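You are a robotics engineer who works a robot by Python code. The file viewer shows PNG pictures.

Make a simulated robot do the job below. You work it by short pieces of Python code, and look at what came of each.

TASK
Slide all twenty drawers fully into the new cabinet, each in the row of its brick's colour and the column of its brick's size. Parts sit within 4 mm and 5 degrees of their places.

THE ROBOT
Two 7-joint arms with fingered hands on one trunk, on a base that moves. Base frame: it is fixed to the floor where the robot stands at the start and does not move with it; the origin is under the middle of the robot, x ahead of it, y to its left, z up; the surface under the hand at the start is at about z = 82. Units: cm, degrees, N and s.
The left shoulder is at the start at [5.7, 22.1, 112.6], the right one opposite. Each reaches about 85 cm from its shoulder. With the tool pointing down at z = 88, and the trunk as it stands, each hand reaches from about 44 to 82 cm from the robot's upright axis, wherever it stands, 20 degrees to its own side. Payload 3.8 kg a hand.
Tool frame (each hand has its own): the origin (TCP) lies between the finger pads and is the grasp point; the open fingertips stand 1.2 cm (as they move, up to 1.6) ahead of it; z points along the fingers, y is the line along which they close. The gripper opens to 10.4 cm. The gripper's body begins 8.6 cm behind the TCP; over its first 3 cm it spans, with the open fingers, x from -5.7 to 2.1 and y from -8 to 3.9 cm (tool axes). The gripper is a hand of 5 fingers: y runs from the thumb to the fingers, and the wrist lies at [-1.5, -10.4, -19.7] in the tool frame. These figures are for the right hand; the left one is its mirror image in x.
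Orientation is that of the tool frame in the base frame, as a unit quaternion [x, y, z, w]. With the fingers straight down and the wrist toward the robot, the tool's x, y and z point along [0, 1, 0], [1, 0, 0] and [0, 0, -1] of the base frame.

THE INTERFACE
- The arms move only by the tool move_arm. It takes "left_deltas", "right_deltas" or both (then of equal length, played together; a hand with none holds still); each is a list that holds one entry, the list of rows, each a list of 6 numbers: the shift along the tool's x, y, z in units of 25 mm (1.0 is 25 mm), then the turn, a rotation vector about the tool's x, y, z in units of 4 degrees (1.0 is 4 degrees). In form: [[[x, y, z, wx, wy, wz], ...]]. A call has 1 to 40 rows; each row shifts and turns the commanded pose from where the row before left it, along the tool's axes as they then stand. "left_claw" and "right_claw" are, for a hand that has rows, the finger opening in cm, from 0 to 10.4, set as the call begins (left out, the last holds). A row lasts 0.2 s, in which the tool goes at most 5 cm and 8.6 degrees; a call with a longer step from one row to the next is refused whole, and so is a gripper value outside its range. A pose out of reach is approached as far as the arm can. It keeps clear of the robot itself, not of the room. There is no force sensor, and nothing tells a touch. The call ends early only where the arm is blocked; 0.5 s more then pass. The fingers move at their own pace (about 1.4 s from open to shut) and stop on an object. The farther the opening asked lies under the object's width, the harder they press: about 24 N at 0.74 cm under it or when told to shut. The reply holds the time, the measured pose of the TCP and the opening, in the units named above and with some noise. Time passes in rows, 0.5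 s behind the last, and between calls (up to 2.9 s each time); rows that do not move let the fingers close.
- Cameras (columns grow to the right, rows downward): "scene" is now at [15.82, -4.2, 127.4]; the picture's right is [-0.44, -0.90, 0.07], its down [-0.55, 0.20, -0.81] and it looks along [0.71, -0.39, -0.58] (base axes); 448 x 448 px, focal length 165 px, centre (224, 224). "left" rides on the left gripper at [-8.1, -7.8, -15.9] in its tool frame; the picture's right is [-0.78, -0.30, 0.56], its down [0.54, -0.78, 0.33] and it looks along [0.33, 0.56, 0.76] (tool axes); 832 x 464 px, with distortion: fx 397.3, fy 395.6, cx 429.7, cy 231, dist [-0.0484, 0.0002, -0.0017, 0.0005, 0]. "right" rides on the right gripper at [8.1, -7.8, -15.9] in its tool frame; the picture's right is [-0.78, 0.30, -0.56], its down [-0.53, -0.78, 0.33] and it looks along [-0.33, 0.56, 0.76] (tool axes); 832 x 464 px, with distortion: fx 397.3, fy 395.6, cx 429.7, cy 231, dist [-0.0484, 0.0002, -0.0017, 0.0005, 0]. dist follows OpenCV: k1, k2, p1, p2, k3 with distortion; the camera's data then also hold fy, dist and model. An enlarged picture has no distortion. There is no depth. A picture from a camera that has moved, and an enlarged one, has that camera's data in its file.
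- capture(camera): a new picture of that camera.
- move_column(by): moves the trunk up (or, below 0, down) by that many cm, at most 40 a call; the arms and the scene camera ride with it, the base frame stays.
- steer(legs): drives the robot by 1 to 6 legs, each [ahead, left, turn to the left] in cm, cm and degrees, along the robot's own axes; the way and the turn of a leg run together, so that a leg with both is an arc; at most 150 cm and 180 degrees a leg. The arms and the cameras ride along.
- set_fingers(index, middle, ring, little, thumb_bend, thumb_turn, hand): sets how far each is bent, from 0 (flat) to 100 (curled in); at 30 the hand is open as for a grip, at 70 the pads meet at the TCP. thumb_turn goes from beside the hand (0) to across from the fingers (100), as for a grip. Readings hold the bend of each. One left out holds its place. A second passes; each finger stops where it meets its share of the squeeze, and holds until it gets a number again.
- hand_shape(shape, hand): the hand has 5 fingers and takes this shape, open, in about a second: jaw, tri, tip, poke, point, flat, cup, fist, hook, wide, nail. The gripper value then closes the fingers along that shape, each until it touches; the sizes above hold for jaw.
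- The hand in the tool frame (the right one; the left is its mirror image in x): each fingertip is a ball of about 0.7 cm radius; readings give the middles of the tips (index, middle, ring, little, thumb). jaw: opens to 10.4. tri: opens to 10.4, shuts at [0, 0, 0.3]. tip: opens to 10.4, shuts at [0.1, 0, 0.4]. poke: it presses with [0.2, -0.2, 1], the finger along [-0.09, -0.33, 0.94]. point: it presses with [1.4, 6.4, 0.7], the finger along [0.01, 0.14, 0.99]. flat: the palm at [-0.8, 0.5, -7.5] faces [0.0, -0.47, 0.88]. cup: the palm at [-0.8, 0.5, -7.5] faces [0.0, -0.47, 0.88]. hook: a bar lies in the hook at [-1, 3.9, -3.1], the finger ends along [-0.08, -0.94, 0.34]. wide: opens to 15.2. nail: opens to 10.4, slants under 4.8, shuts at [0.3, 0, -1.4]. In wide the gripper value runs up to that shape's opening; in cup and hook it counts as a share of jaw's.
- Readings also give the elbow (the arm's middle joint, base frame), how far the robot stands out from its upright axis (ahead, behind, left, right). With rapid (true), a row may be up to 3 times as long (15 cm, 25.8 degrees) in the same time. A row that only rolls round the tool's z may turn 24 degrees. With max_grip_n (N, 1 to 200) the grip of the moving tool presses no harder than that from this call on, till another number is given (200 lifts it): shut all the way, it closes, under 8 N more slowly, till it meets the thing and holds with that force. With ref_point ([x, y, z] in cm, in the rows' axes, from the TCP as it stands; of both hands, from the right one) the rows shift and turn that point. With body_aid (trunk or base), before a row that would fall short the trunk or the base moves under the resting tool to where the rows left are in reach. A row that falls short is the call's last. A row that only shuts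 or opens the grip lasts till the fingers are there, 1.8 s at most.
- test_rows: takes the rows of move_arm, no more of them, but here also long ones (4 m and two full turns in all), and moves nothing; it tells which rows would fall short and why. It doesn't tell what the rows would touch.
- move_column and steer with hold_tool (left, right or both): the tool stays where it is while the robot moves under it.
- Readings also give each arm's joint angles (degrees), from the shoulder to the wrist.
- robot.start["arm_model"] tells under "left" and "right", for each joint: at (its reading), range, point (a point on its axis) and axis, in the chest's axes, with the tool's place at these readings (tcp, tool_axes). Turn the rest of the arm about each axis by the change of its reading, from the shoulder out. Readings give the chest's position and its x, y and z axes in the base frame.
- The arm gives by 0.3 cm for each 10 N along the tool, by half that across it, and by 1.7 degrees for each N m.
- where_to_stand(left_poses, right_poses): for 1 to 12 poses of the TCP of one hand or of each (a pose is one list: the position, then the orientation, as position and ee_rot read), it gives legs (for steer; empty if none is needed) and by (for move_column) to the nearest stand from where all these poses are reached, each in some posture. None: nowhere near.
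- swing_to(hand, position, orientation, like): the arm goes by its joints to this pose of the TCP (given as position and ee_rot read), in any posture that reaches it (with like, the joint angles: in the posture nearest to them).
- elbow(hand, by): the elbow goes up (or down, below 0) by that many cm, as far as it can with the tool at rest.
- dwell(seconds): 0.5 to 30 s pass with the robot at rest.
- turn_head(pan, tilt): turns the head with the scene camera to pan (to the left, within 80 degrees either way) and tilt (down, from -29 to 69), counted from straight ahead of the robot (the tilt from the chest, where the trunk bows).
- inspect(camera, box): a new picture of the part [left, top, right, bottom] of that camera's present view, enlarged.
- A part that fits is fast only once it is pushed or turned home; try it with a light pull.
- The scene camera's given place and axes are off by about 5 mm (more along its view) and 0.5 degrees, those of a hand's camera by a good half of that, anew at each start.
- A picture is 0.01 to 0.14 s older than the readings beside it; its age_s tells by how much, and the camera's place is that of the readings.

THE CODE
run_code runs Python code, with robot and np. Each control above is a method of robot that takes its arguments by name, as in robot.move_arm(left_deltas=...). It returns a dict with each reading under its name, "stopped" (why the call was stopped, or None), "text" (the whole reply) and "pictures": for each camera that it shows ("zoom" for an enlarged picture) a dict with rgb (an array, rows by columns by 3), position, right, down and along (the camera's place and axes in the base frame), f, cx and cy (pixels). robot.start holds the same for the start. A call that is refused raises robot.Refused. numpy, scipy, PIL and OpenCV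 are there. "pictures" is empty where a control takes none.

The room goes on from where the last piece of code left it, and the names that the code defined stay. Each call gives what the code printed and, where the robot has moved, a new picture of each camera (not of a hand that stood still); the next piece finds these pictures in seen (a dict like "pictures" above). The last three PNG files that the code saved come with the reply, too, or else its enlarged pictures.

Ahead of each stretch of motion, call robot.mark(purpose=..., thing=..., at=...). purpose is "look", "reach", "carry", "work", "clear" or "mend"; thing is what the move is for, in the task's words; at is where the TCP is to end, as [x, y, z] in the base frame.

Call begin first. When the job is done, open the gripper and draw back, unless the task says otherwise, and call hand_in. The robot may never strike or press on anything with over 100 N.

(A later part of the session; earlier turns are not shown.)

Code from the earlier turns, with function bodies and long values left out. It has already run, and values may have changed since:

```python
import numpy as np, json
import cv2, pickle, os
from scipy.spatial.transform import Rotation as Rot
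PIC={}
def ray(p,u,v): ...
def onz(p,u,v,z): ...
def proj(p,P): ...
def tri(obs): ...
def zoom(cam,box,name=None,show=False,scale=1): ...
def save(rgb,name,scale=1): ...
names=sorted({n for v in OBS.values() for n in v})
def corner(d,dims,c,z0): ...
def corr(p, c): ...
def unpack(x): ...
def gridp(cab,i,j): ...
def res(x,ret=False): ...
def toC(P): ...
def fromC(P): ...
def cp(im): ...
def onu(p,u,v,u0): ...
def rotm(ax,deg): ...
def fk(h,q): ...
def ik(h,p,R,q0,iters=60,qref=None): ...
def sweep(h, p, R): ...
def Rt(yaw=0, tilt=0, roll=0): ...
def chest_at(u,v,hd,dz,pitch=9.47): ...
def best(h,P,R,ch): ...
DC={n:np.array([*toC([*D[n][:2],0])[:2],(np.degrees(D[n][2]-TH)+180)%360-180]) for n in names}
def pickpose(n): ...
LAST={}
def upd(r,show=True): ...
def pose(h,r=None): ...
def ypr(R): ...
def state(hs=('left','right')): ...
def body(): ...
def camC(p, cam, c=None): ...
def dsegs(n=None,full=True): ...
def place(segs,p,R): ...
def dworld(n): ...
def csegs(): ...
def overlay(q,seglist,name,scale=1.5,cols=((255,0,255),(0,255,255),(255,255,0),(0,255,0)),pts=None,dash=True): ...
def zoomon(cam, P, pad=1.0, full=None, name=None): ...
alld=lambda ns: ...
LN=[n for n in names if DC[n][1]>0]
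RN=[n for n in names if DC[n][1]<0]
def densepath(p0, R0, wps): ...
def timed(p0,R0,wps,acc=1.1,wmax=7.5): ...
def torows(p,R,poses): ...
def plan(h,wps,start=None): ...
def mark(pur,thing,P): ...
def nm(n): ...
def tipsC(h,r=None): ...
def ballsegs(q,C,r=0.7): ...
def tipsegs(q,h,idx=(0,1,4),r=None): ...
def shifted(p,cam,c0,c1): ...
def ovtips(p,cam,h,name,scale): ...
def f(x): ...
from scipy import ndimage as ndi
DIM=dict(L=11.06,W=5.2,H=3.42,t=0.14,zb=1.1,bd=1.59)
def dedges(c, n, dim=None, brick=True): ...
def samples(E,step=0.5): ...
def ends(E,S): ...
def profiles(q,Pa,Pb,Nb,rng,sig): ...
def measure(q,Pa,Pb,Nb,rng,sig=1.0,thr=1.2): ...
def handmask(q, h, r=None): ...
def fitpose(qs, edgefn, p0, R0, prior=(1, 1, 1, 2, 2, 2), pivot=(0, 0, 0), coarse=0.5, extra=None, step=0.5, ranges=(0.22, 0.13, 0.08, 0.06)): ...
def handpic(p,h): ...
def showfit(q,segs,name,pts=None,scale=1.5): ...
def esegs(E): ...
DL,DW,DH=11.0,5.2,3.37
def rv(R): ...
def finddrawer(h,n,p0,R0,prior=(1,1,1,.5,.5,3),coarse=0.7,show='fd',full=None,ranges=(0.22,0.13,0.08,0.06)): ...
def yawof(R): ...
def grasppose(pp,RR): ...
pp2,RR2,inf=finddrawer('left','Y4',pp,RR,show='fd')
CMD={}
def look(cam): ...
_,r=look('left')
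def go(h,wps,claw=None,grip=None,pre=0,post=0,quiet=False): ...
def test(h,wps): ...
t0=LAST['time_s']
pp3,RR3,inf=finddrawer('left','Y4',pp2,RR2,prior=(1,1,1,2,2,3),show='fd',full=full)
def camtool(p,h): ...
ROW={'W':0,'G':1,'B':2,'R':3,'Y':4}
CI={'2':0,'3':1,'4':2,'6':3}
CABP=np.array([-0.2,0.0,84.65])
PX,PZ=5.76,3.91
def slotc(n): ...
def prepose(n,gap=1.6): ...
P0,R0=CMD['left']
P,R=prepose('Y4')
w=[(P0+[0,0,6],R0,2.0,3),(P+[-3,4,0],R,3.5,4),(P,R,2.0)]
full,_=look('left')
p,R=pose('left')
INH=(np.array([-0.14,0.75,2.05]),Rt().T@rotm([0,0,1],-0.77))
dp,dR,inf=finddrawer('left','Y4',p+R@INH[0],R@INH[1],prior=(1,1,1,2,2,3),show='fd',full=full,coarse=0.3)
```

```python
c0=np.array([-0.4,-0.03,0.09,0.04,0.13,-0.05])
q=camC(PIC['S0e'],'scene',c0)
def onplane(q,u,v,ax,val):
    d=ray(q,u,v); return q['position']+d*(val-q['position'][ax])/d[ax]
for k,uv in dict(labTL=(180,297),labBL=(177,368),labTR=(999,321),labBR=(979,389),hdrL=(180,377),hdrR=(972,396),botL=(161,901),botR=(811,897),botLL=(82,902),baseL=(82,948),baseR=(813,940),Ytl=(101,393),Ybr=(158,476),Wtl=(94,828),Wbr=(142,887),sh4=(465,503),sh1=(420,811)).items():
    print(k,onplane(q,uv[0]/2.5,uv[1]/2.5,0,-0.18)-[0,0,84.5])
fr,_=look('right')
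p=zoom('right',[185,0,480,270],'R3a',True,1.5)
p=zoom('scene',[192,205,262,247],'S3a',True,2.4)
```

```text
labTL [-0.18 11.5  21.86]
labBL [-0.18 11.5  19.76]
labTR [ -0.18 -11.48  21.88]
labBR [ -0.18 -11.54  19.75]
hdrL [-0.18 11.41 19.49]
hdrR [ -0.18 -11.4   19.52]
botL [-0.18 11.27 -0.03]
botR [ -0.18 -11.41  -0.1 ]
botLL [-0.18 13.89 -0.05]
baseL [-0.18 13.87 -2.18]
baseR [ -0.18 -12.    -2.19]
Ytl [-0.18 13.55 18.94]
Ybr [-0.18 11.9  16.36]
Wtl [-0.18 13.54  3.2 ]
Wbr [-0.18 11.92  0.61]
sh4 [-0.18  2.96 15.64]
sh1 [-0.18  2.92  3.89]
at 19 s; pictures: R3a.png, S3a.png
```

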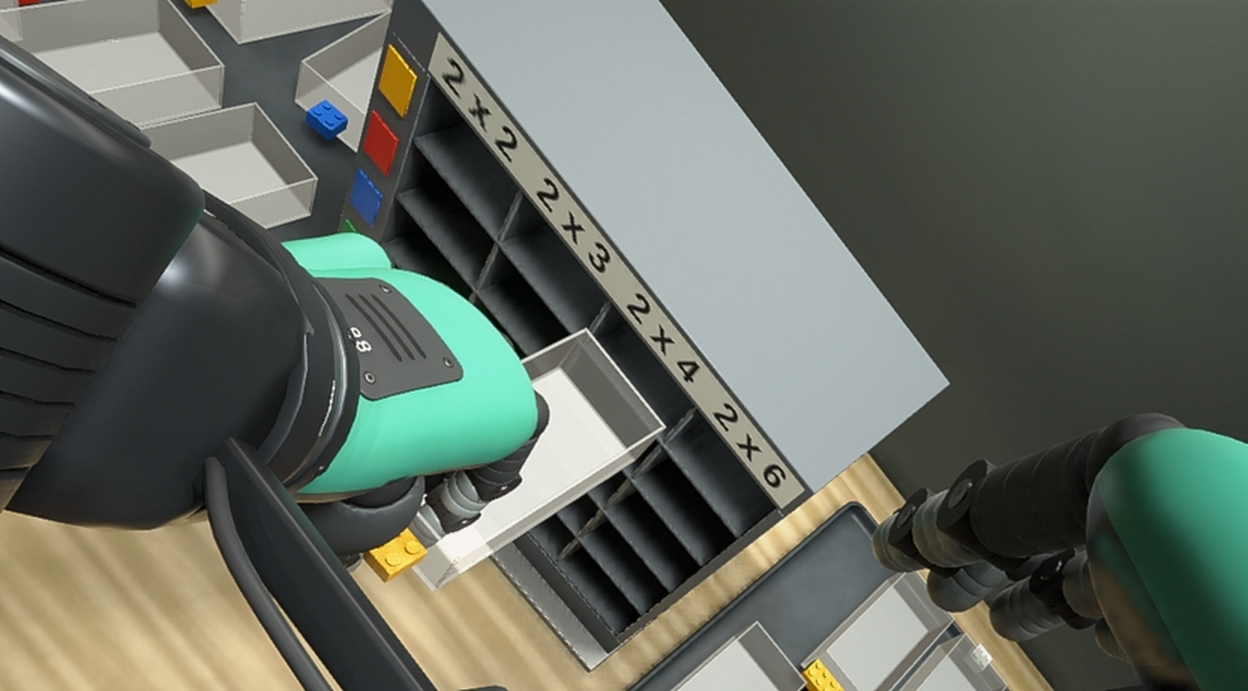

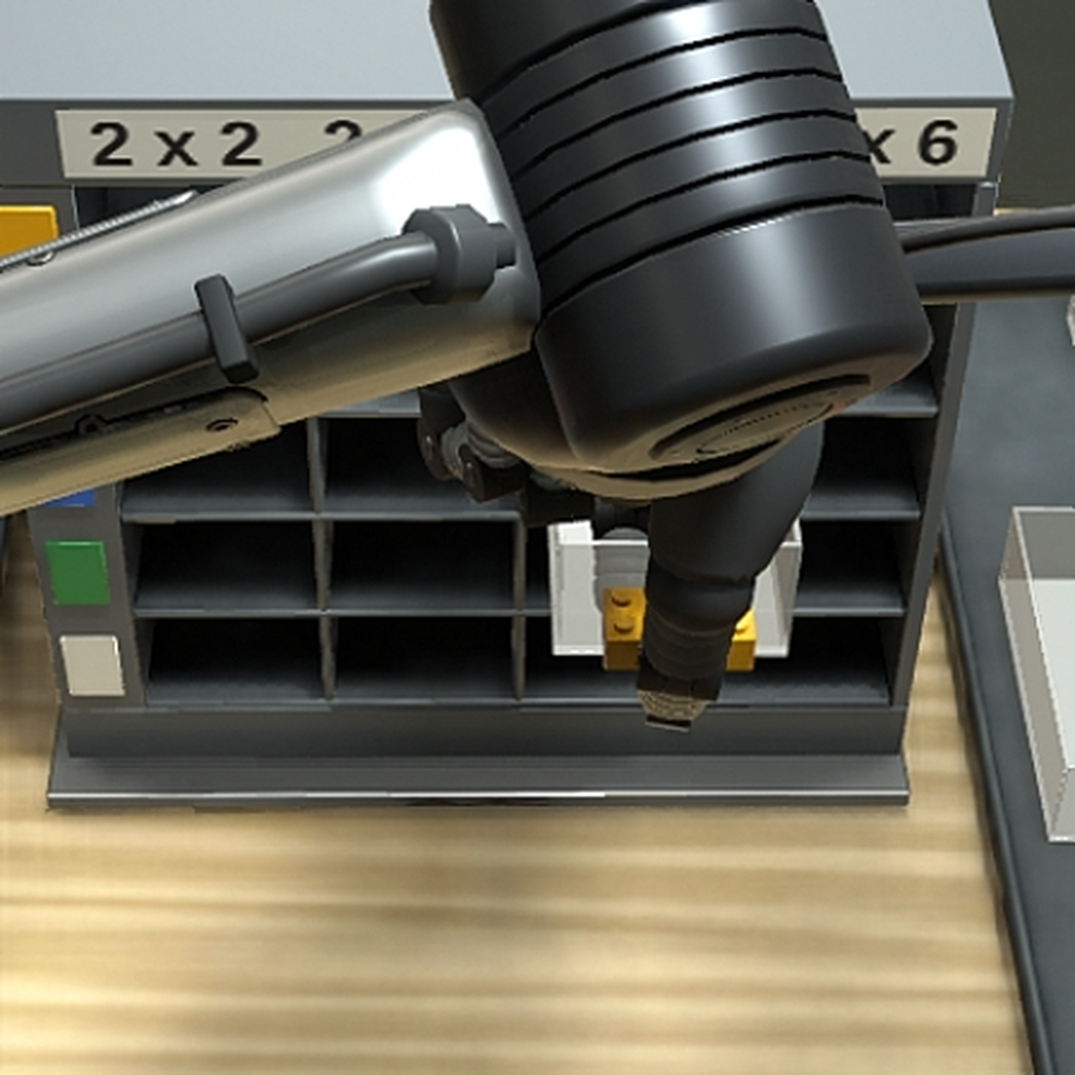

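```python
CB=dict(PZ=3.91,PX=5.75,us=0.0,zb0=-0.05,zh0=19.5,zt=22.15,ub=11.45,vl=13.89,vr=-11.93,vli=11.38,vri=-11.38,zl0=19.8,zl1=21.9,ll=11.5,lr=-11.5,ul=-0.06,c0=11.92,c1=13.52,ch=1.28,cz=0.0,up=-1.45,zp=-2.5,vs=-11.97)
def cedges(c,d=None,plate=True):
    d=d or CB; d={**CB,**d}; A=np.array; E=[]; up=A([0,0,1.]);lf=A([0,1.,0]);fw=A([1.,0,0]); PX,PZ=d['PX'],d['PZ']
    for j in range(1,5):
        for i in range(4): E.append((A([d['us'],(2-i)*PX-0.5,j*PZ-0.04]),A([d['us'],(1-i)*PX+0.5,j*PZ-0.04]),up,'shelf'))
    E.append((A([0,13.3,d['zt']]),A([0,-11.4,d['zt']]),up,'topf'))
    E.append((A([0,11,d['zh0']]),A([0,-11,d['zh0']]),up,'hdr'))
    E.append((A([d['ul'],11,d['zl0']]),A([d['ul'],-11,d['zl0']]),up,'lab'));E.append((A([d['ul'],11,d['zl1']]),A([d['ul'],-11,d['zl1']]),-up,'lab'))
    E.append((A([d['ul'],d['ll'],20]),A([d['ul'],d['ll'],21.7]),-lf,'labv'));E.append((A([d['ul'],d['lr'],20]),A([d['ul'],d['lr'],21.7]),lf,'labv'))
    if c[2]>d['zt']+2:
        E.append((A([d['ub'],13.3,d['zt']]),A([d['ub'],-11.4,d['zt']]),-fw,'topb'))
        E.append((A([0.5,d['vl'],d['zt']]),A([11,d['vl'],d['zt']]),None,'tops'));E.append((A([0.5,d['vr'],d['zt']]),A([11,d['vr'],d['zt']]),None,'tops'))
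    if c[1]>d['vs']: E.append((A([0,d['vs'],0.3]),A([0,d['vs'],19.2]),None,'sideR'))
    if c[1]<d['vl']: E.append((A([0,d['vl'],0.3]),A([0,d['vl'],19.2]),None,'sideL'))
    for j in range(5):
        if c[1]<d['vri']+1.5: E.append((A([0,d['vri'],j*PZ+1.2]),A([0,d['vri'],j*PZ+3.5]),-lf,'inR'))
        if c[1]>d['vli']-1.5: E.append((A([0,d['vli'],j*PZ+1.2]),A([0,d['vli'],j*PZ+3.5]),lf,'inL'))
        zc=(j+0.5)*PZ+d['cz']
        for v in (d['c0'],d['c1']): E.append((A([d['ul'],v,zc-1.1]),A([d['ul'],v,zc+1.1]),None,'colv'))
        E.append((A([d['ul'],12.1,zc-d['ch']]),A([d['ul'],13.35,zc-d['ch']]),None,'colh'))
    if plate: E.append((A([d['up'],14,d['zp']]),A([d['up'],-11.5,d['zp']]),-fw,'plate'))
    return E
# more pictures from where the left hand stands
for k,b in (('C3c',[540,0,832,200]),('C3d',[640,130,832,320]),('C3e',[170,0,470,240])): zoom('left',b,k)
ST={'S0':(['S0a','S0b','S0c','S0d','S0e','S0f'],'scene'),'S1':(['S1a','S1b','S1c'],'scene'),'L0':(['L0a','L0b','L0c','L0d'],'left'),'R0':(['R0a','R0b','R0c','R0d'],'right'),'L2':(['L2a','L2b'],'left'),'L3':(['C3a','C3b','C3c','C3d','C3e'],'left')}
def hullmask(q,P,grow=6):
    m=np.zeros(q['rgb'].shape[:2],np.uint8); cv2.fillConvexPoly(m,cv2.convexHull(proj(q,P).astype(np.int32)),1); return cv2.dilate(m,np.ones((2*grow+1,2*grow+1),np.uint8))>0
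def boxpts(p,R,x0=-1.7): return np.array([[x,y,z] for x in (x0,DL) for y in (-DW/2,DW/2) for z in (0,DH)])@R.T+p
cS=dict(scene=np.array([-0.4,-0.03,0.09,0.04,0.13,-0.05]),left=np.array([0.06,-0.11,-0.19,-0.13,0.09,0.01]),right=np.array([-0.08,0.07,-0.04,0.05,0.34,-0.28]))
QB={}
for s,(ks,cam) in ST.items():
    for k in ks:
        q=camC(PIC[k],cam,cS[cam]); 
        if s=='L3': q['mask']=handmask(q,'left')|hullmask(q,boxpts(p_:=pose('left')[0]+pose('left')[1]@INH[0],pose('left')[1]@INH[1]),12)
        QB[k]=q
DW_={n:DC[n].copy() for n in names}; cab0=np.array([-0.18,0,84.5,0.]); z0b=81.75
def wedges(c,d=None,ns=names,cabinet=True):
    E=[]
    if cabinet:
        Rk=rotm([0,0,1],cab0[3]); E+=[(Rk@a+cab0[:3],Rk@b+cab0[:3],None if N is None else Rk@N,k) for a,b,N,k in cedges(c-cab0[:3])]
    for n in ns:
        p=np.array([*DW_[n][:2],z0b]);R=rotm([0,0,1],DW_[n][2])
        E+=[(R@a+p,R@b+p,None if N is None else R@N,k) for a,b,N,k in dedges(R.T@(c-p),n,brick=False)]
    return E
def moved(q,p,R):
    # camera as seen from a model that stands at p,R
    q=dict(q); q['position']=R.T@(q['position']-p)
    for k in ('right','down','along'): q[k]=R.T@q[k]
    return q
for s,(ks,cam) in ST.items():
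    ns=LN if s=='L2' else RN if s=='L3' else names
    pw,Rw,inf=fitpose([QB[k] for k in ks],lambda c,d:wedges(c,ns=ns,cabinet=s!='L2'),np.zeros(3),np.eye(3),prior=(.6,.6,.6,.5,.5,.5),pivot=QB[ks[0]]['position']+25*QB[ks[0]]['along'],coarse=0.8,step=1.0)
    print(s,inf['x'],inf['n'],round(inf['inl'],2))
    for k in ks: QB[k]=moved(QB[k],pw,Rw)
for k in ('C3a','S0e'): showfit(QB[k],[esegs(wedges(QB[k]['position']))],'b'+k,None,1.5 if k[0]=='C' else 2.4)
```

```text
S0 [ 0.06  0.01  0.03  0.01  0.02 -0.04] 2936 0.74
S1 [ 0.11  0.24 -0.2  -0.04 -0.02 -0.03] 2033 0.76
L0 [-0.01  0.02  0.04 -0.06 -0.11  0.02] 1421 0.64
R0 [-0.09  0.04 -0.02 -0.03 -0.25 -0.04] 1627 0.63
L2 [ 0.2  -0.38  0.52 -0.09  0.29  0.15] 621 0.63
L3 [ 0.16  0.24  0.1  -0.11 -0.17  0.09] 813 0.62
at 19 s; pictures: bC3a.png, bS0e.png
```

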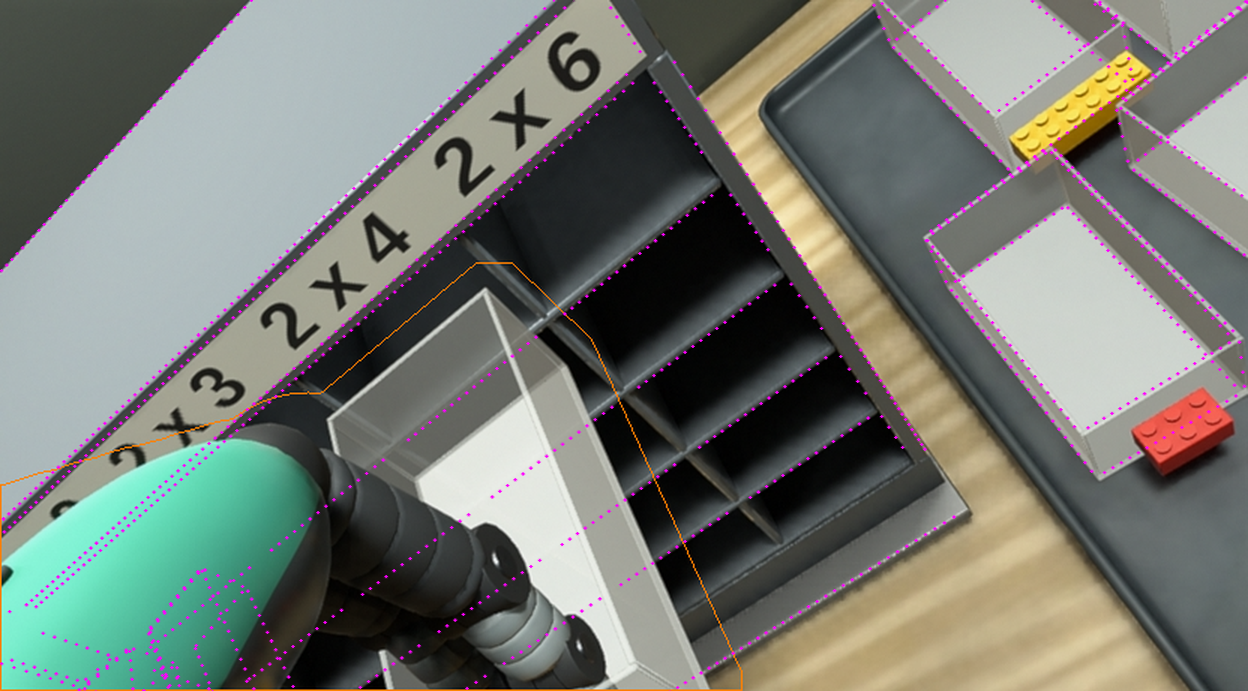

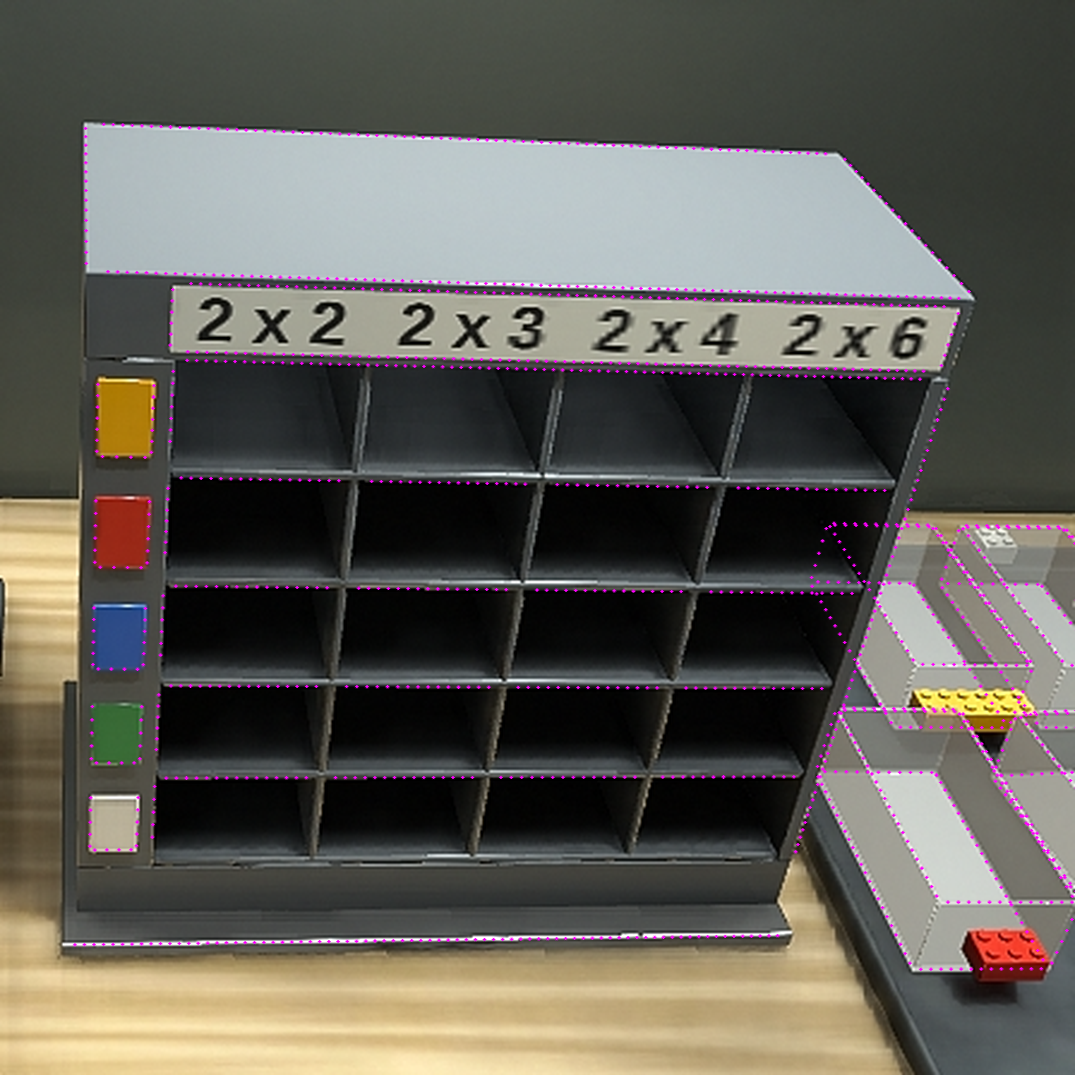

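```python
import time
from scipy.sparse import lil_matrix
CB['zp']=-2.95
ck=[k for k in CB if k not in('zb0','PX')]; sts=list(ST); pics=[(s,k) for s in ST for k in ST[s][0]]
def ba_round(rgc):
    global z0b
    M=[]
    for s,k in pics:
        q=QB[k]; c=q['position']; parts=[]
        if s!='L2':
            E=cedges(c-cab0[:3]); S=samples(E,0.8); a,b=ends(E,S); Nb=np.array([E[i][2] if E[i][2] is not None else np.zeros(3) for i,_,_ in S]); mid=(a+b)/2
            A=[]
            for kk in ck:
                E2=cedges(c-cab0[:3],{kk:CB[kk]+1e-4}); 
                if len(E2)!=len(E): A.append(np.zeros_like(mid)); continue
                a2,b2=ends(E2,S); A.append(((a2+b2)/2-mid)/1e-4)
            parts.append(('cab',a,b,Nb,np.array(A),rotm([0,0,1],cab0[3]),cab0[:3],np.array([E[i][3] for i,_,_ in S])))
        for n in (LN if s=='L2' else RN if s=='L3' else names):
            p=np.array([*DW_[n][:2],z0b]);R=rotm([0,0,1],DW_[n][2])
            if (p-c)@q['along']<8: continue
            E=dedges(R.T@(c-p),n,brick=False); S=samples(E,1.0); a,b=ends(E,S); Nb=np.array([E[i][2] if E[i][2] is not None else np.zeros(3) for i,_,_ in S])
            parts.append((n,a,b,Nb,None,R,p,np.array([E[i][3] for i,_,_ in S])))
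        for n,a,b,Nb,A,R,p,kd in parts:
            Pa,Pb=a@R.T+p,b@R.T+p; ppc=q['f']/np.median((Pa-c)@q['along'])
            uv,nr,ok,g=measure(q,Pa,Pb,Nb@R.T,max(2.2,rgc*ppc),max(0.9,0.018*ppc),thr=2)
            if ok.sum()<4: continue
            mid=(a+b)/2; pol=np.sign(((proj(q,mid@R.T+p+0.05*Nb@R.T)-proj(q,mid@R.T+p))*nr).sum(1))*np.isin(kd,['rim','rimin'])
            M.append(dict(s=sts.index(s),k=pics.index((s,k)),q=q,n=n,mid=mid[ok],A=None if A is None else A[:,ok],uv=uv[ok],nr=nr[ok],sg=max(0.5,0.015*ppc),pol=pol[ok],kd=kd[ok]))
    o1=6*len(sts);o2=o1+60;o3=o2+5;o4=o3+len(ck);NP=o4+len(pics)
    def rs(x,split=False):
        out=[];Ts=[]
        for i,s in enumerate(sts):
            R=Rot.from_rotvec(np.radians(x[6*i+3:6*i+6])).as_matrix(); c=QB[ST[s][0][0]]['position']; Ts.append((R,c+x[6*i:6*i+3]-R@c))
        for m in M:
            if m['n']=='cab': P=(m['mid']+np.tensordot(x[o3:o4],m['A'],1))@rotm([0,0,1],cab0[3]+x[o2+3]).T+cab0[:3]+x[o2:o2+3]
            else:
                i=o1+3*names.index(m['n']); d=DW_[m['n']]+x[i:i+3]; P=m['mid']@rotm([0,0,1],d[2]).T+[d[0],d[1],z0b+x[o2+4]]
            R,t=Ts[m['s']]; out.append((((proj(m['q'],P@R.T+t)-m['uv'])*m['nr']).sum(1)-x[o4+m['k']]*m['pol'])/m['sg'])
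        return (out,Ts) if split else np.concatenate(out)
    x=np.zeros(NP); sp=np.concatenate([np.tile([.3,.3,.3,.3,.3,.3],len(sts)),np.tile([1,1,3],20),[1,1,1,1,1],np.full(len(ck),.3),np.full(len(pics),.5)])
    r0=rs(x); J=np.stack([(rs(np.eye(NP)[i]*1e-4)-r0)/1e-4 for i in range(NP)],1)
    for it in range(15):
        r=r0+J@x; w=0.4/(1+r*r)**1.5; H=J.T@(J*w[:,None])+np.diag(1/sp**2); x=np.linalg.solve(H,-J.T@(w*r0))
    out,Ts=rs(x,True); r=np.concatenate(out); sd=np.sqrt(np.diag(np.linalg.inv(H)))
    for i,s in enumerate(sts):
        for k in ST[s][0]: QB[k]=moved(QB[k],Ts[i][1],Ts[i][0])
    for i,n in enumerate(names): DW_[n]=DW_[n]+x[o1+3*i:o1+3*i+3]
    cab0[:]=cab0+x[o2:o2+4]; z0b+=x[o2+4]
    for i,k in enumerate(ck): CB[k]+=x[o3+i]
    print(len(r),round((np.abs(r)<1.5).mean(),2),np.median(np.abs(r)).round(2),cab0,round(z0b,2))
    return dict(zip(ck,sd[o3:o4])),x[o4:]
t=time.time()
for rg in (0.25,0.18,0.12,0.1,0.08): sd,bias=ba_round(rg)
print(time.time()-t); print({k:(round(CB[k],3),round(sd[k],3)) for k in ck}); print(bias)
for n in names: print(n,DW_[n],DW_[n]-DC[n])
for s,(ks,cam) in ST.items():
    q0=camC(PIC[ks[0]],cam,np.zeros(6));q1=QB[ks[0]]; R0=np.stack([q0[k] for k in('right','down','along')],1);R1=np.stack([q1[k] for k in('right','down','along')],1); print(s,q1['position']-q0['position'],rv(R1@R0.T))
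```

```text
10095 0.85 0.34 [-0.44  0.01 84.83  0.13] 82.17
9996 0.87 0.33 [-0.45  0.01 84.84  0.13] 82.18
9913 0.88 0.33 [-0.45  0.01 84.84  0.13] 82.18
9879 0.88 0.33 [-0.45  0.01 84.85  0.13] 82.18
9861 0.88 0.33 [-0.45  0.01 84.85  0.13] 82.18
19.954135179519653
{'PZ': (np.float64(3.893), np.float64(0.003)), 'us': (np.float64(0.041), np.float64(0.011)), 'zh0': (np.float64(19.388), np.float64(0.016)), 'zt': (np.float64(21.927), np.float64(0.017)), 'ub': (np.float64(11.476), np.float64(0.014)), 'vl': (np.float64(13.796), np.float64(0.1)), 'vr': (np.float64(-11.79), np.float64(0.1)), 'vli': (np.float64(11.234), np.float64(0.1)), 'vri': (np.float64(-11.221), np.float64(0.1)), 'zl0': (np.float64(19.69), np.float64(0.016)), 'zl1': (np.float64(21.708), np.float64(0.017)), 'll': (np.float64(11.394), np.float64(0.1)), 'lr': (np.float64(-11.39), np.float64(0.1)), 'ul': (np.float64(-0.099), np.float64(0.009)), 'c0': (np.float64(11.781), np.float64(0.1)), 'c1': (np.float64(13.404), np.float64(0.1)), 'ch': (np.float64(1.277), np.float64(0.212)), 'cz': (np.float64(0.003), np.float64(0.212)), 'up': (np.float64(-1.54), np.float64(0.021)), 'zp': (np.float64(-2.878), np.float64(0.036)), 'vs': (np.float64(-11.776), np.float64(0.1))}
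[ 0.35  0.43  0.25  0.33  0.47  0.    0.4   0.39  0.3   0.27  0.22  0.42  0.    0.36  0.13  0.01  0.13  0.13  0.24  0.11 -0.08  0.05  0.02  0.  ]
B2 [ 8.34 24.01 15.12] [-0.5  -0.25  0.07]
B3 [-19.04 -42.17   2.02] [-0.19  0.57 -0.18]
B4 [-7.86 46.41 -1.07] [-0.3  -0.43 -0.05]
B6 [ -9.17 -24.92 -89.8 ] [-0.25  0.42  0.2 ]
G2 [ -3.62 -26.83   3.87] [-0.36  0.37  0.16]
G3 [ 17.13 -44.07  90.58] [-0.6   0.57 -0.26]
G4 [  17.54   47.02 -179.82] [-0.55 -0.5   0.04]
G6 [-22.15  44.62   1.32] [-0.16 -0.43 -0.09]
R2 [-7.5  29.71  0.06] [-0.31 -0.28 -0.09]
R3 [ -3.53 -18.5   -0.58] [-0.36  0.27  0.31]
R4 [  -3.03   35.82 -179.43] [-0.27 -0.37 -0.11]
R6 [ 7.1  41.1  -0.85] [-0.48 -0.4  -0.21]
W2 [  21.24  -29.65 -179.73] [-0.57  0.43  0.14]
W3 [  0.64 -43.8   -0.18] [-0.46  0.54  0.79]
W4 [-7.49 22.28 -0.83] [-0.32 -0.2  -0.08]
W6 [  7.63 -37.73 178.52] [-0.43  0.52  0.15]
Y2 [ 7.12 33.36  1.36] [-0.49 -0.35  0.02]
Y3 [-15.28 -20.69 -91.32] [-0.16  0.34  0.05]
Y4 [-22.13  29.83  -1.36] [-0.13 -0.27 -0.05]
Y6 [ 10.2  -23.14  -0.17] [-0.6   0.32  0.19]
S0 [ 0.36  0.25 -0.07] [-0.1   0.04 -0.06]
S1 [ 0.32  0.21 -0.03] [-0.09  0.03 -0.04]
L0 [-0.   -0.35  0.04] [-0.01  0.26  0.03]
R0 [ 0.02  0.16 -0.18] [-0.29 -0.1   0.13]
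L2 [-0.25 -0.07 -0.05] [ 0.13  0.14 -0.03]
L3 [-0.1  -0.23  0.08] [ 0.13  0.35 -0.09]
at 19 s; pictures: none, as the robot has not moved
```

```python
CB={k:float(v) for k,v in CB.items()}; CB['PX']=5.69; PX,PZ=CB['PX'],CB['PZ']
for n in names: DC[n]=DW_[n].copy()
Z0=z0b; CABP=cab0[:3].copy(); CABR=rotm([0,0,1],cab0[3])
qq=moved(QB['C3b'],CABP,CABR)
for k,uv in dict(d3_top_l=(237,146),d3_top_r=(244,140),d3_top_cham=(255,133),d3_bot=(416,304),d3_j3=(570,455),d3_j2=(697,575),d3_j1=(801,677),d2_bot=(103,563)).items(): print(k,onplane(qq,uv[0]/1.5,uv[1]/1.5,0,0.08))
def divsegs(): return np.array([((0.06,(2-i)*PX+s,0),(0.06,(2-i)*PX+s,5*PZ)) for i in (1,2,3) for s in (0,)]+[((0.04,2*PX,j*PZ-0.04),(0.04,-2*PX,j*PZ-0.04)) for j in range(5)])
p=zoom('left',[400,65,470,135],'C3f'); q0=camC(p,'left',cS['left']); qa=camC(PIC['C3b'],'left',cS['left'])
q0['position']=qq['position']
for k in('right','down','along'): q0[k]=qq[k]
q0['rgb']=(255*(q0['rgb']/255.)**0.6).astype(np.uint8)
overlay(q0,[divsegs()],'dv',1.5)
qq=moved(QB['L0d'],CABP,CABR); overlay(qq,[divsegs()],'dv2',1.5)
qq=moved(QB['S1c'],CABP,CABR); qq['rgb']=(255*(qq['rgb']/255.)**0.6).astype(np.uint8); overlay(qq,[divsegs()],'dv3',2.5)
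```

```text
d3_top_l [ 0.08 -5.62 19.3 ]
d3_top_r [ 0.08 -5.73 19.3 ]
d3_top_cham [ 0.08 -5.88 19.27]
d3_bot [ 0.08 -5.74 15.79]
d3_j3 [ 0.08 -5.71 11.86]
d3_j2 [ 0.08 -5.73  7.99]
d3_j1 [ 0.08 -5.7   4.12]
d2_bot [ 0.08 -0.01 15.74]
at 19 s; pictures: dv.png, dv2.png, dv3.png
```

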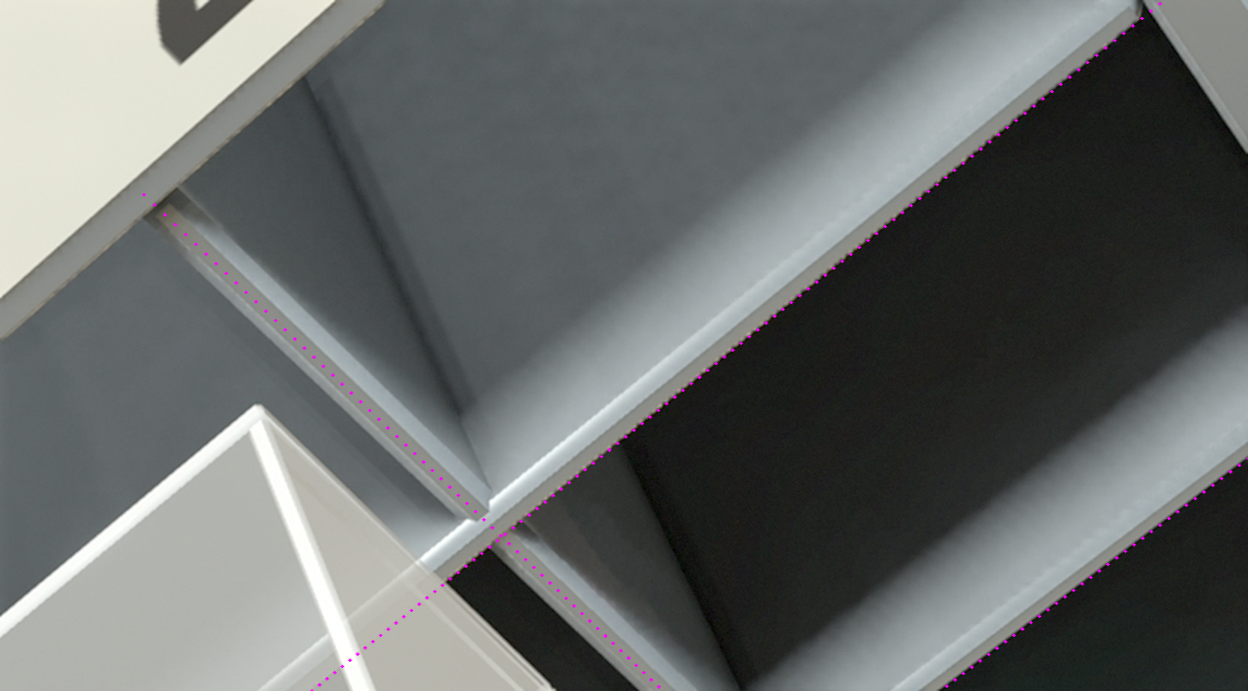

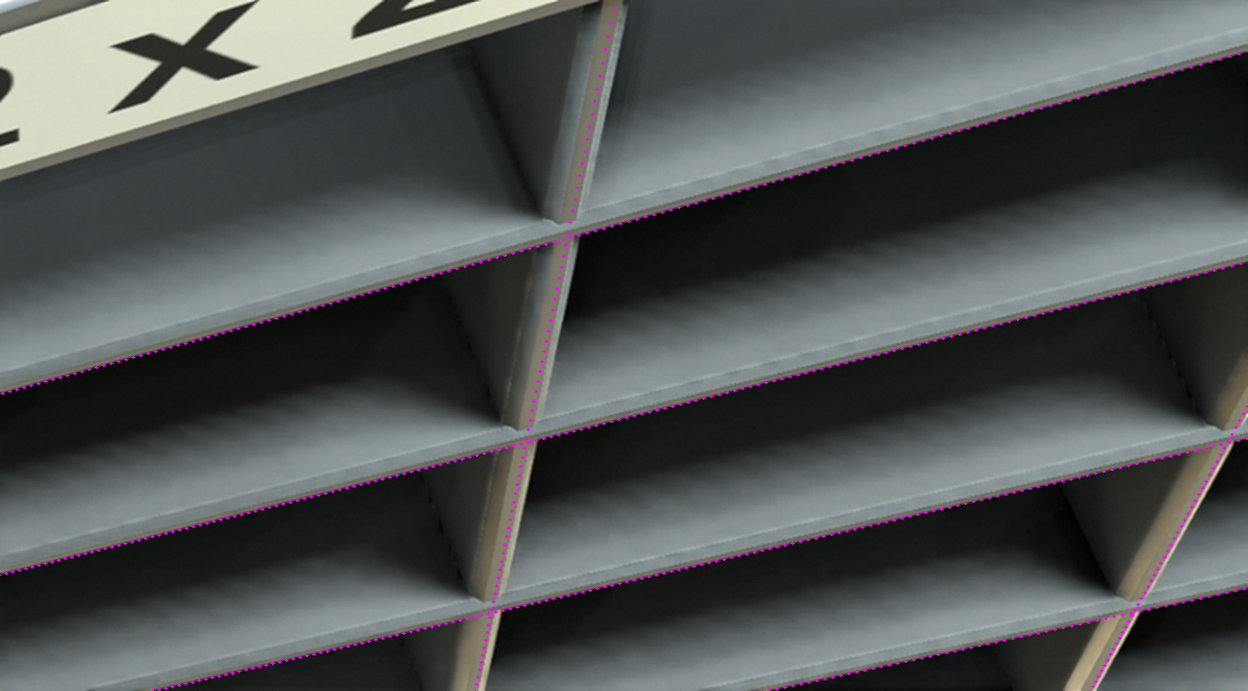

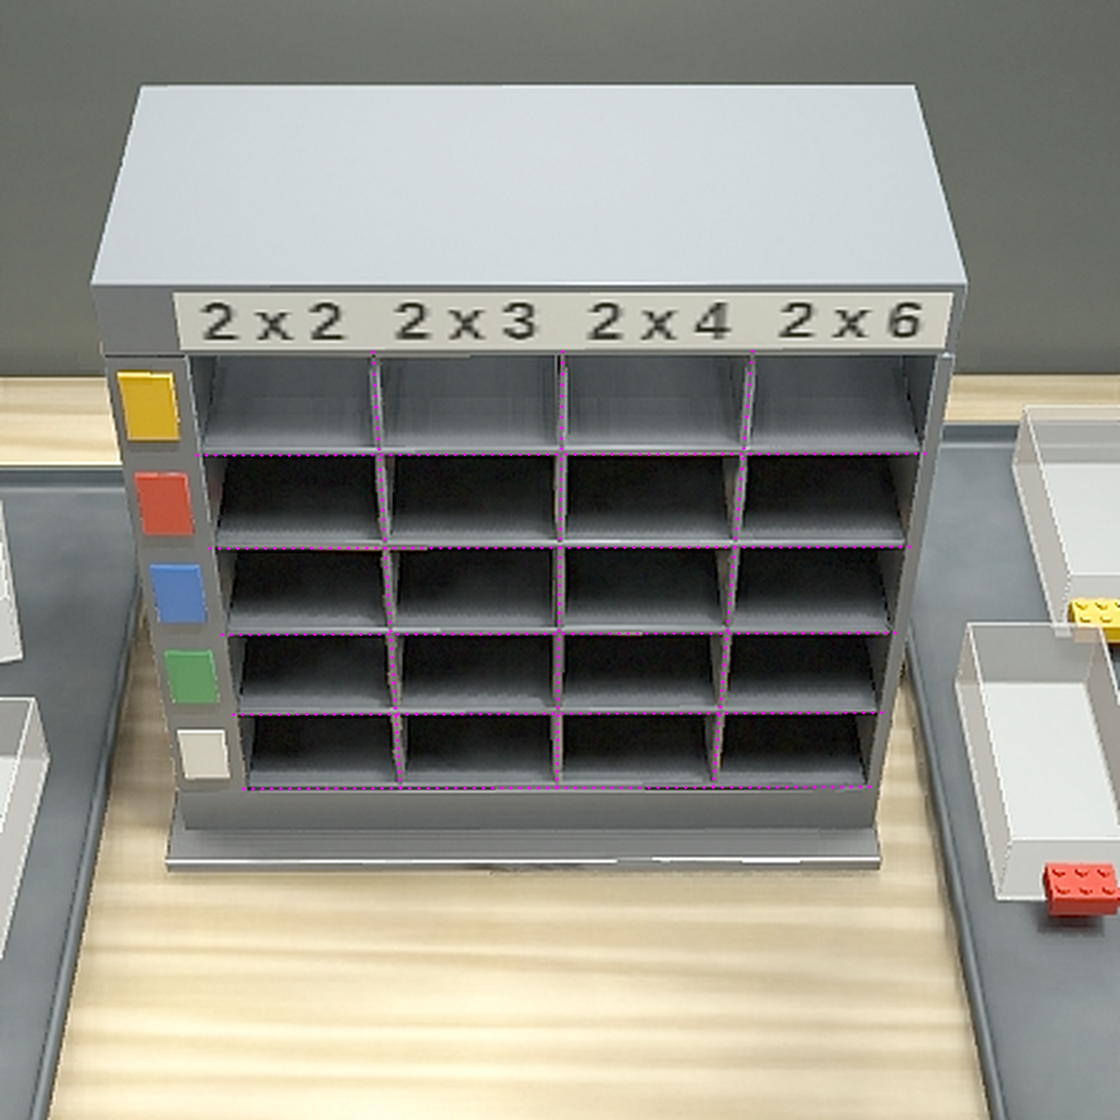

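```python
def capmask(q,p,R,caps):
    H,W=q['rgb'].shape[:2]; m=np.zeros((H,W),np.uint8)
    for a,b,ra,rb in caps:
        for t in np.linspace(0,1,10):
            C=p+R@(np.array(a)*(1-t)+np.array(b)*t); z=(C-q['position'])@q['along']; uv=proj(q,C)[0]
            if z>2 and np.abs(uv).max()<2e4: cv2.circle(m,(int(uv[0]),int(uv[1])),int((ra*(1-t)+rb*t)*q['f']/z),1,-1)
    return m>0
def handmasks(q,h):
    p,R=pose(h); s=-1 if h=='left' else 1; T=np.array(LAST[h+'_fingertips']); F=[]
    for i in (0,1):
        x,y,z=T[i]; dip=[x,y+0.55+0.1*(2.6-y),-1.3]; pip=[x*1.1,2.0+0.42*y,-3.2]; mcp=[x*1.3,2.0,-7.3]
        F+=[(T[i],dip,0.9,1.1),(dip,pip,1.1,1.2),(pip,mcp,1.2,1.4)]
    F+=[([0,1.8,-7.5],[0,-4,-12],2.0,3.0),([-2.6*s,1,-3.6],[-2.6*s,0,-6],1.3,1.5)]
    x,y,z=T[4]; ip=[x,y-1.4,-1.0]; mc=[x+0.3*s,-3.7+0.3*y,-4.0]
    Th=[(T[4],ip,0.9,1.1),(ip,mc,1.1,1.5),(mc,[0.3*s,-2.8,-8.5],1.5,1.9)]
    return capmask(q,p,R,F),capmask(q,p,R,Th)
def handpic(p,h,held=None):
    q=camC(p,h); f,t=handmasks(q,h); q['mask']=t; q['fmask']=f; q['tool']=pose(h); q['ytip']=min(LAST[h+'_fingertips'][0][1],LAST[h+'_fingertips'][1][1])
    if held is not None: q['mask']=t|f|hullmask(q,boxpts(*held),8)
    return q
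_prof0=profiles
def profiles(q,Pa,Pb,Nb,rng,sig):
    mid,nr,off,gs,ok=_prof0(q,Pa,Pb,Nb,rng,sig)
    if q.get('fmask') is not None:
        H,W=q['rgb'].shape[:2]; y=((Pa+Pb)/2-q['tool'][0])@q['tool'][1][:,1]
        for P in (Pa,Pb):
            uu=proj(q,P); ok&=~(q['fmask'][np.clip(uu[:,1].astype(int),0,H-1),np.clip(uu[:,0].astype(int),0,W-1)]&(y>q['ytip']))
    return mid,nr,off,gs,ok
RNG=np.random.default_rng(0)
def coarsefit(q,edgefn,p0,R0,pivot,sig,N=30000,top=3):
    pv=p0+R0@np.array(pivot,float); E=edgefn(R0.T@(q['position']-p0),DIM); S=samples(E,0.6); a,b=ends(E,S)
    Nb=np.array([E[i][2] if E[i][2] is not None else np.zeros(3) for i,_,_ in S])@R0.T; Pa,Pb=a@R0.T+p0,b@R0.T+p0; P=(Pa+Pb)/2
    ppc=q['f']/np.median((P-q['position'])@q['along']); sig=np.array(sig,float)
    rg=min(110,ppc*3*np.sqrt(sig[:3].max()**2+(np.radians(sig[3:].max())*np.linalg.norm(P-pv,axis=1).max())**2))
    mid,nr,off,gs,ok=profiles(q,Pa,Pb,Nb,rg,max(1.2,0.03*ppc)); P=P[ok];nr=nr[ok]; gs=np.sqrt(np.maximum(gs[ok],0)); u0=proj(q,P)
    J=np.stack([((proj(q,P+(np.eye(3)[k]*0.01 if k<3 else np.cross(np.eye(3)[k-3]*np.radians(0.01),P-pv)))-u0)*nr).sum(1)/0.01 for k in range(6)],1)
    gb=ndi.gaussian_filter1d(ndi.maximum_filter1d(gs,int(0.1*ppc*2)|1,axis=1),0.03*ppc*2,axis=1); idx=np.arange(len(P))[None,:]
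    def sc(X,g): return g[idx,np.clip(np.round((X@J.T-off[0])/0.5).astype(int),0,len(off)-1)].mean(1)*np.exp(-0.012*((X/sig)**2).sum(1))
    X=RNG.normal(size=(N,6))*sig; X=X[np.argsort(-sc(X,gb))[:60]]
    for s_,g in ((0.3,gb),(0.15,gs),(0.07,gs),(0.04,gs)):
        Y=X[:,None,:]+RNG.normal(size=(len(X),150,6))*sig*s_; Y[:,0]=X; v=sc(Y.reshape(-1,6),g).reshape(len(X),-1); X=Y[np.arange(len(X)),v.argmax(1)]
    x=X[v.max(1).argmax()]; Rr=Rot.from_rotvec(np.radians(x[3:])).as_matrix()
    return pv+x[:3]+Rr@(p0-pv),Rr@R0
def finddrawer(h,n,p0,R0,sig=(.3,.3,.25,.3,.3,.7),prior=(1,1,1,.5,.5,3),show='fd',full=None,pivot=(0,0,1.6),scale=1.25):
    p=zoomon(h,place(dsegs(n),p0,R0),1.15,full); q=handpic(p,h); ef=lambda c,d:dedges(c,n,d)
    p1,R1=coarsefit(q,ef,p0,R0,pivot,sig)
    pp,RR,inf=fitpose([q],ef,p1,R1,prior=prior,coarse=0,pivot=pivot,ranges=(0.12,0.08,0.06),step=0.4)
    print('drawer',n,pp,'rot',rv(RR),'n',inf['n'],'inl',round(inf['inl'],2),'sd',inf['sd'])
    if show:
        q2=dict(q); q2['mask']=None; showfit(q2,[place(esegs(dedges(RR.T@(q['position']-pp),n)),pp,RR)],show,inf['pts'][0],scale)
    inf['q']=q; return pp,RR,inf
full,_=look('left'); p,R=pose('left')
dp,dR,inf=finddrawer('left','Y4',p+R@INH[0],R@INH[1],sig=(.12,.15,.15,1,1.5,1.5),prior=(1,1,1,2,2,3),full=full,scale=1.5)
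print('drawer in tool',R.T@(dp-p),rv(R.T@dR@Rt()),inf['kinds'])
def findcab(h,held,full,show='fc',n=None,p0=None):
    p0=CABP if p0 is None else p0
    box=np.array([[0,v,z] for v in (14,-12) for z in (-3,22)])+p0
    q0=camC(full,h); uv=proj(q0,box); uv=np.clip(uv,[0,0],[832,464]); lo,hi=uv.min(0),uv.max(0)
    if h=='left': lo[0]=max(lo[0],230)
    else: hi[0]=min(hi[0],630)
    qs=[handpic(zoom(h,[*lo,*hi]),h,held)]
    if n is not None:
        c=p0+slotc(n); qs.append(handpic(zoomon(h,c+np.array([[0,v,z] for v in (-7,7) for z in (-6,6)]),1.0,full),h,held))
    ef=lambda c,d:cedges(c); pv=slotc(n) if n else (0,0,10)
    p1,R1=coarsefit(qs[0],ef,p0,CABR,pv,(.25,.25,.2,.15,.15,.15),N=10000)
    pp,RR,inf=fitpose(qs,ef,p1,R1,prior=(1,1,1,.3,.3,.3),coarse=0,pivot=pv,ranges=(0.12,0.08,0.06))
    print('cabinet',pp,'rot',rv(RR),'n',inf['n'],'inl',round(inf['inl'],2),'sd',inf['sd'])
    if show: showfit(qs[0],[place(esegs(cedges(RR.T@(qs[0]['position']-pp))),pp,RR),place(divsegs()[:3],pp,RR)],show,inf['pts'][0],1.25)
    inf['qs']=qs; return pp,RR,inf
cp_,cR,ci=findcab('left',(dp,dR),full,n='Y4')
def slotc(n): return np.array([0,(1.5-CI[n[1]])*PX,(ROW[n[0]]+0.5)*PZ+0.02])
def rel(n,dp,dR,cp_,cR):
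    f=lambda x:cR.T@(dp+dR@np.array([x,0,DH/2])-cp_)-slotc(n)
    print('against slot: rear',f(DL),'front',f(0),'rot',rv(cR.T@dR)); return f(DL),f(0)
rel('Y4',dp,dR,cp_,cR)
```

```text
drawer Y4 [-12.87  -2.92 100.48] rot [0.67 0.68 0.35] n 127 inl 0.86 sd [0.03 0.02 0.05 0.15 0.16 0.1 ]
drawer in tool [0.13 0.68 1.94] [1.03 0.78 0.27] {np.str_('rimin'): (12, 0.57), np.str_('bot'): (37, 0.25), np.str_('floor'): (13, 2.89), np.str_('rim'): (48, 0.31), np.str_('brick'): (10, 1.99), np.str_('vert'): (7, 0.18)}
cabinet [-0.22  0.14 84.81] rot [-0.13 -0.35  0.23] n 560 inl 0.97 sd [0.01 0.   0.01 0.03 0.02 0.05]
against slot: rear [-1.54 -0.19 -0.31] front [-12.54  -0.22  -0.11] rot [0.81 1.03 0.12]
at 19 s; pictures: fd.png, fc.png
```

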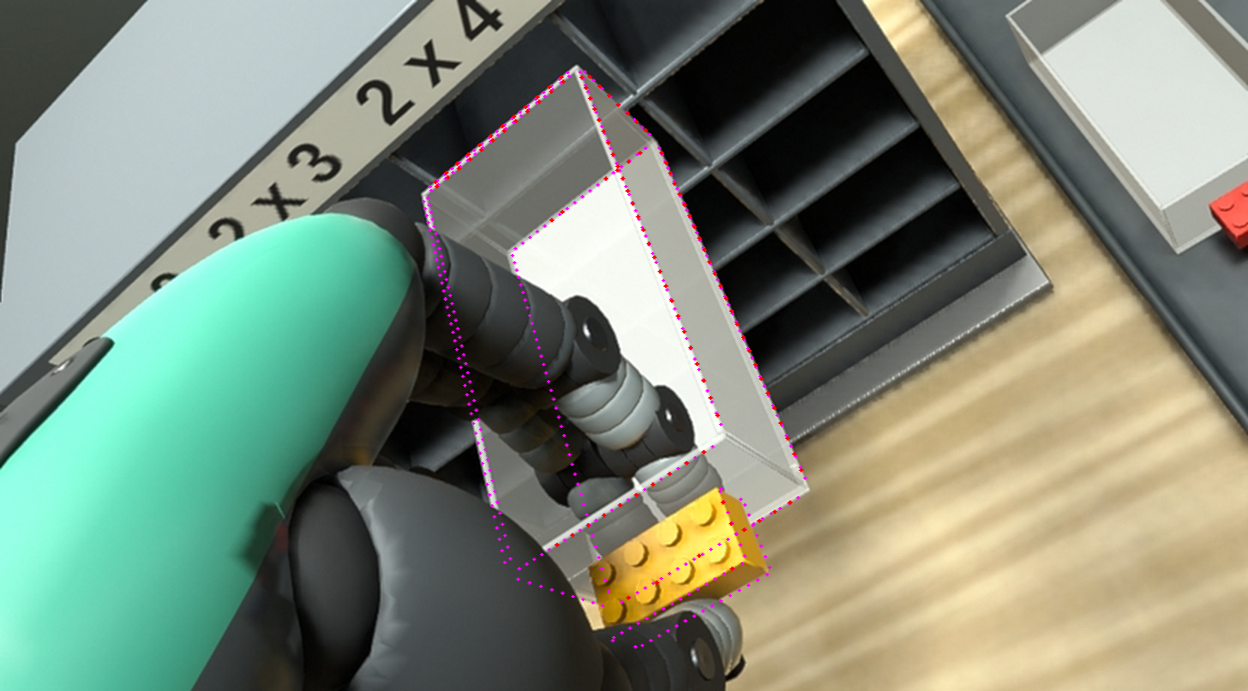

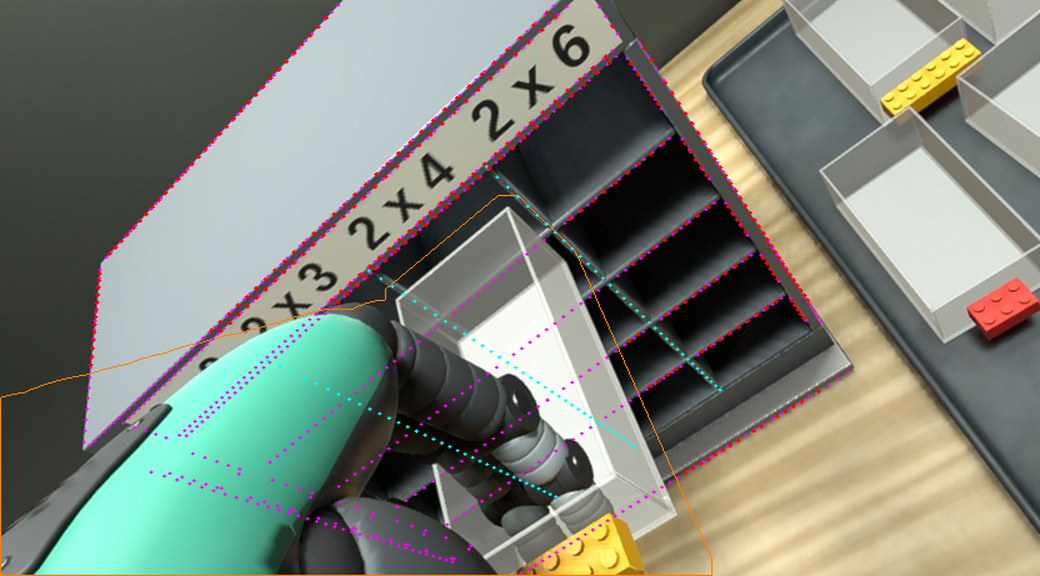

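```python
ef=lambda c,d:dedges(c,'Y4',d)
qs=[handpic(zoomon('left',np.array([[x,y,z] for x in xs for y in (-2.6,2.6) for z in (0,DH)])@dR.T+dp,1.1,full),'left') for xs in ((8,11),(-1.6,2))]
dp2,dR2,inf2=fitpose(qs+[inf['q']],ef,dp,dR,prior=(1,1,1,2,2,3),coarse=0,pivot=(0,0,1.6),ranges=(0.1,0.07,0.05),step=0.4)
print(dp2,rv(dR2),inf2['kinds'],inf2['inl'],inf2['sd']); rel('Y4',dp2,dR2,cp_,cR)
for i in (0,1):
    q2=dict(qs[i]);q2['mask']=None; showfit(q2,[place(esegs(dedges(dR2.T@(q2['position']-dp2),'Y4')),dp2,dR2)],f'f{i}',inf2['pts'][i],1.4)
qr=camC(PIC['R3a'],'right'); m=np.zeros(qr['rgb'].shape[:2],np.uint8)
cv2.fillPoly(m,[(np.array([(0,0),(200,190),(400,230),(555,400),(500,530),(380,545),(560,691),(0,691)])/1.5).astype(np.int32)],1); qr['mask']=m>0
c1,cR1,i1=fitpose([dict(qr,mask=qr['mask']|hullmask(qr,boxpts(dp,dR),10))],lambda c,d:cedges(c),CABP,CABR,prior=(1,1,1,.3,.3,.3),pivot=(0,0,10))
qd=moved(qr,c1,cR1)
pr=zoom('right',[290,110,410,240],'R3b'); qd2=moved(camC(pr,'right'),c1,cR1)
dpc,dRc=cR.T@(dp2-cp_),cR.T@dR2
overlay(qd2,[place(dsegs('Y4'),dpc,dRc),divsegs()],'f2',1.5)
```

```text
[-12.89  -2.92 100.51] [0.74 0.79 0.41] {np.str_('rimin'): (24, 0.33), np.str_('bot'): (73, 0.29), np.str_('floor'): (26, 0.4), np.str_('rim'): (96, 0.28), np.str_('brick'): (17, 2.01), np.str_('vert'): (14, 0.33)} 0.896 [0.02 0.01 0.03 0.1  0.1  0.06]
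against slot: rear [-1.56 -0.19 -0.3 ] front [-12.55  -0.23  -0.08] rot [0.88 1.14 0.18]
at 19 s; pictures: f0.png, f1.png, f2.png
```

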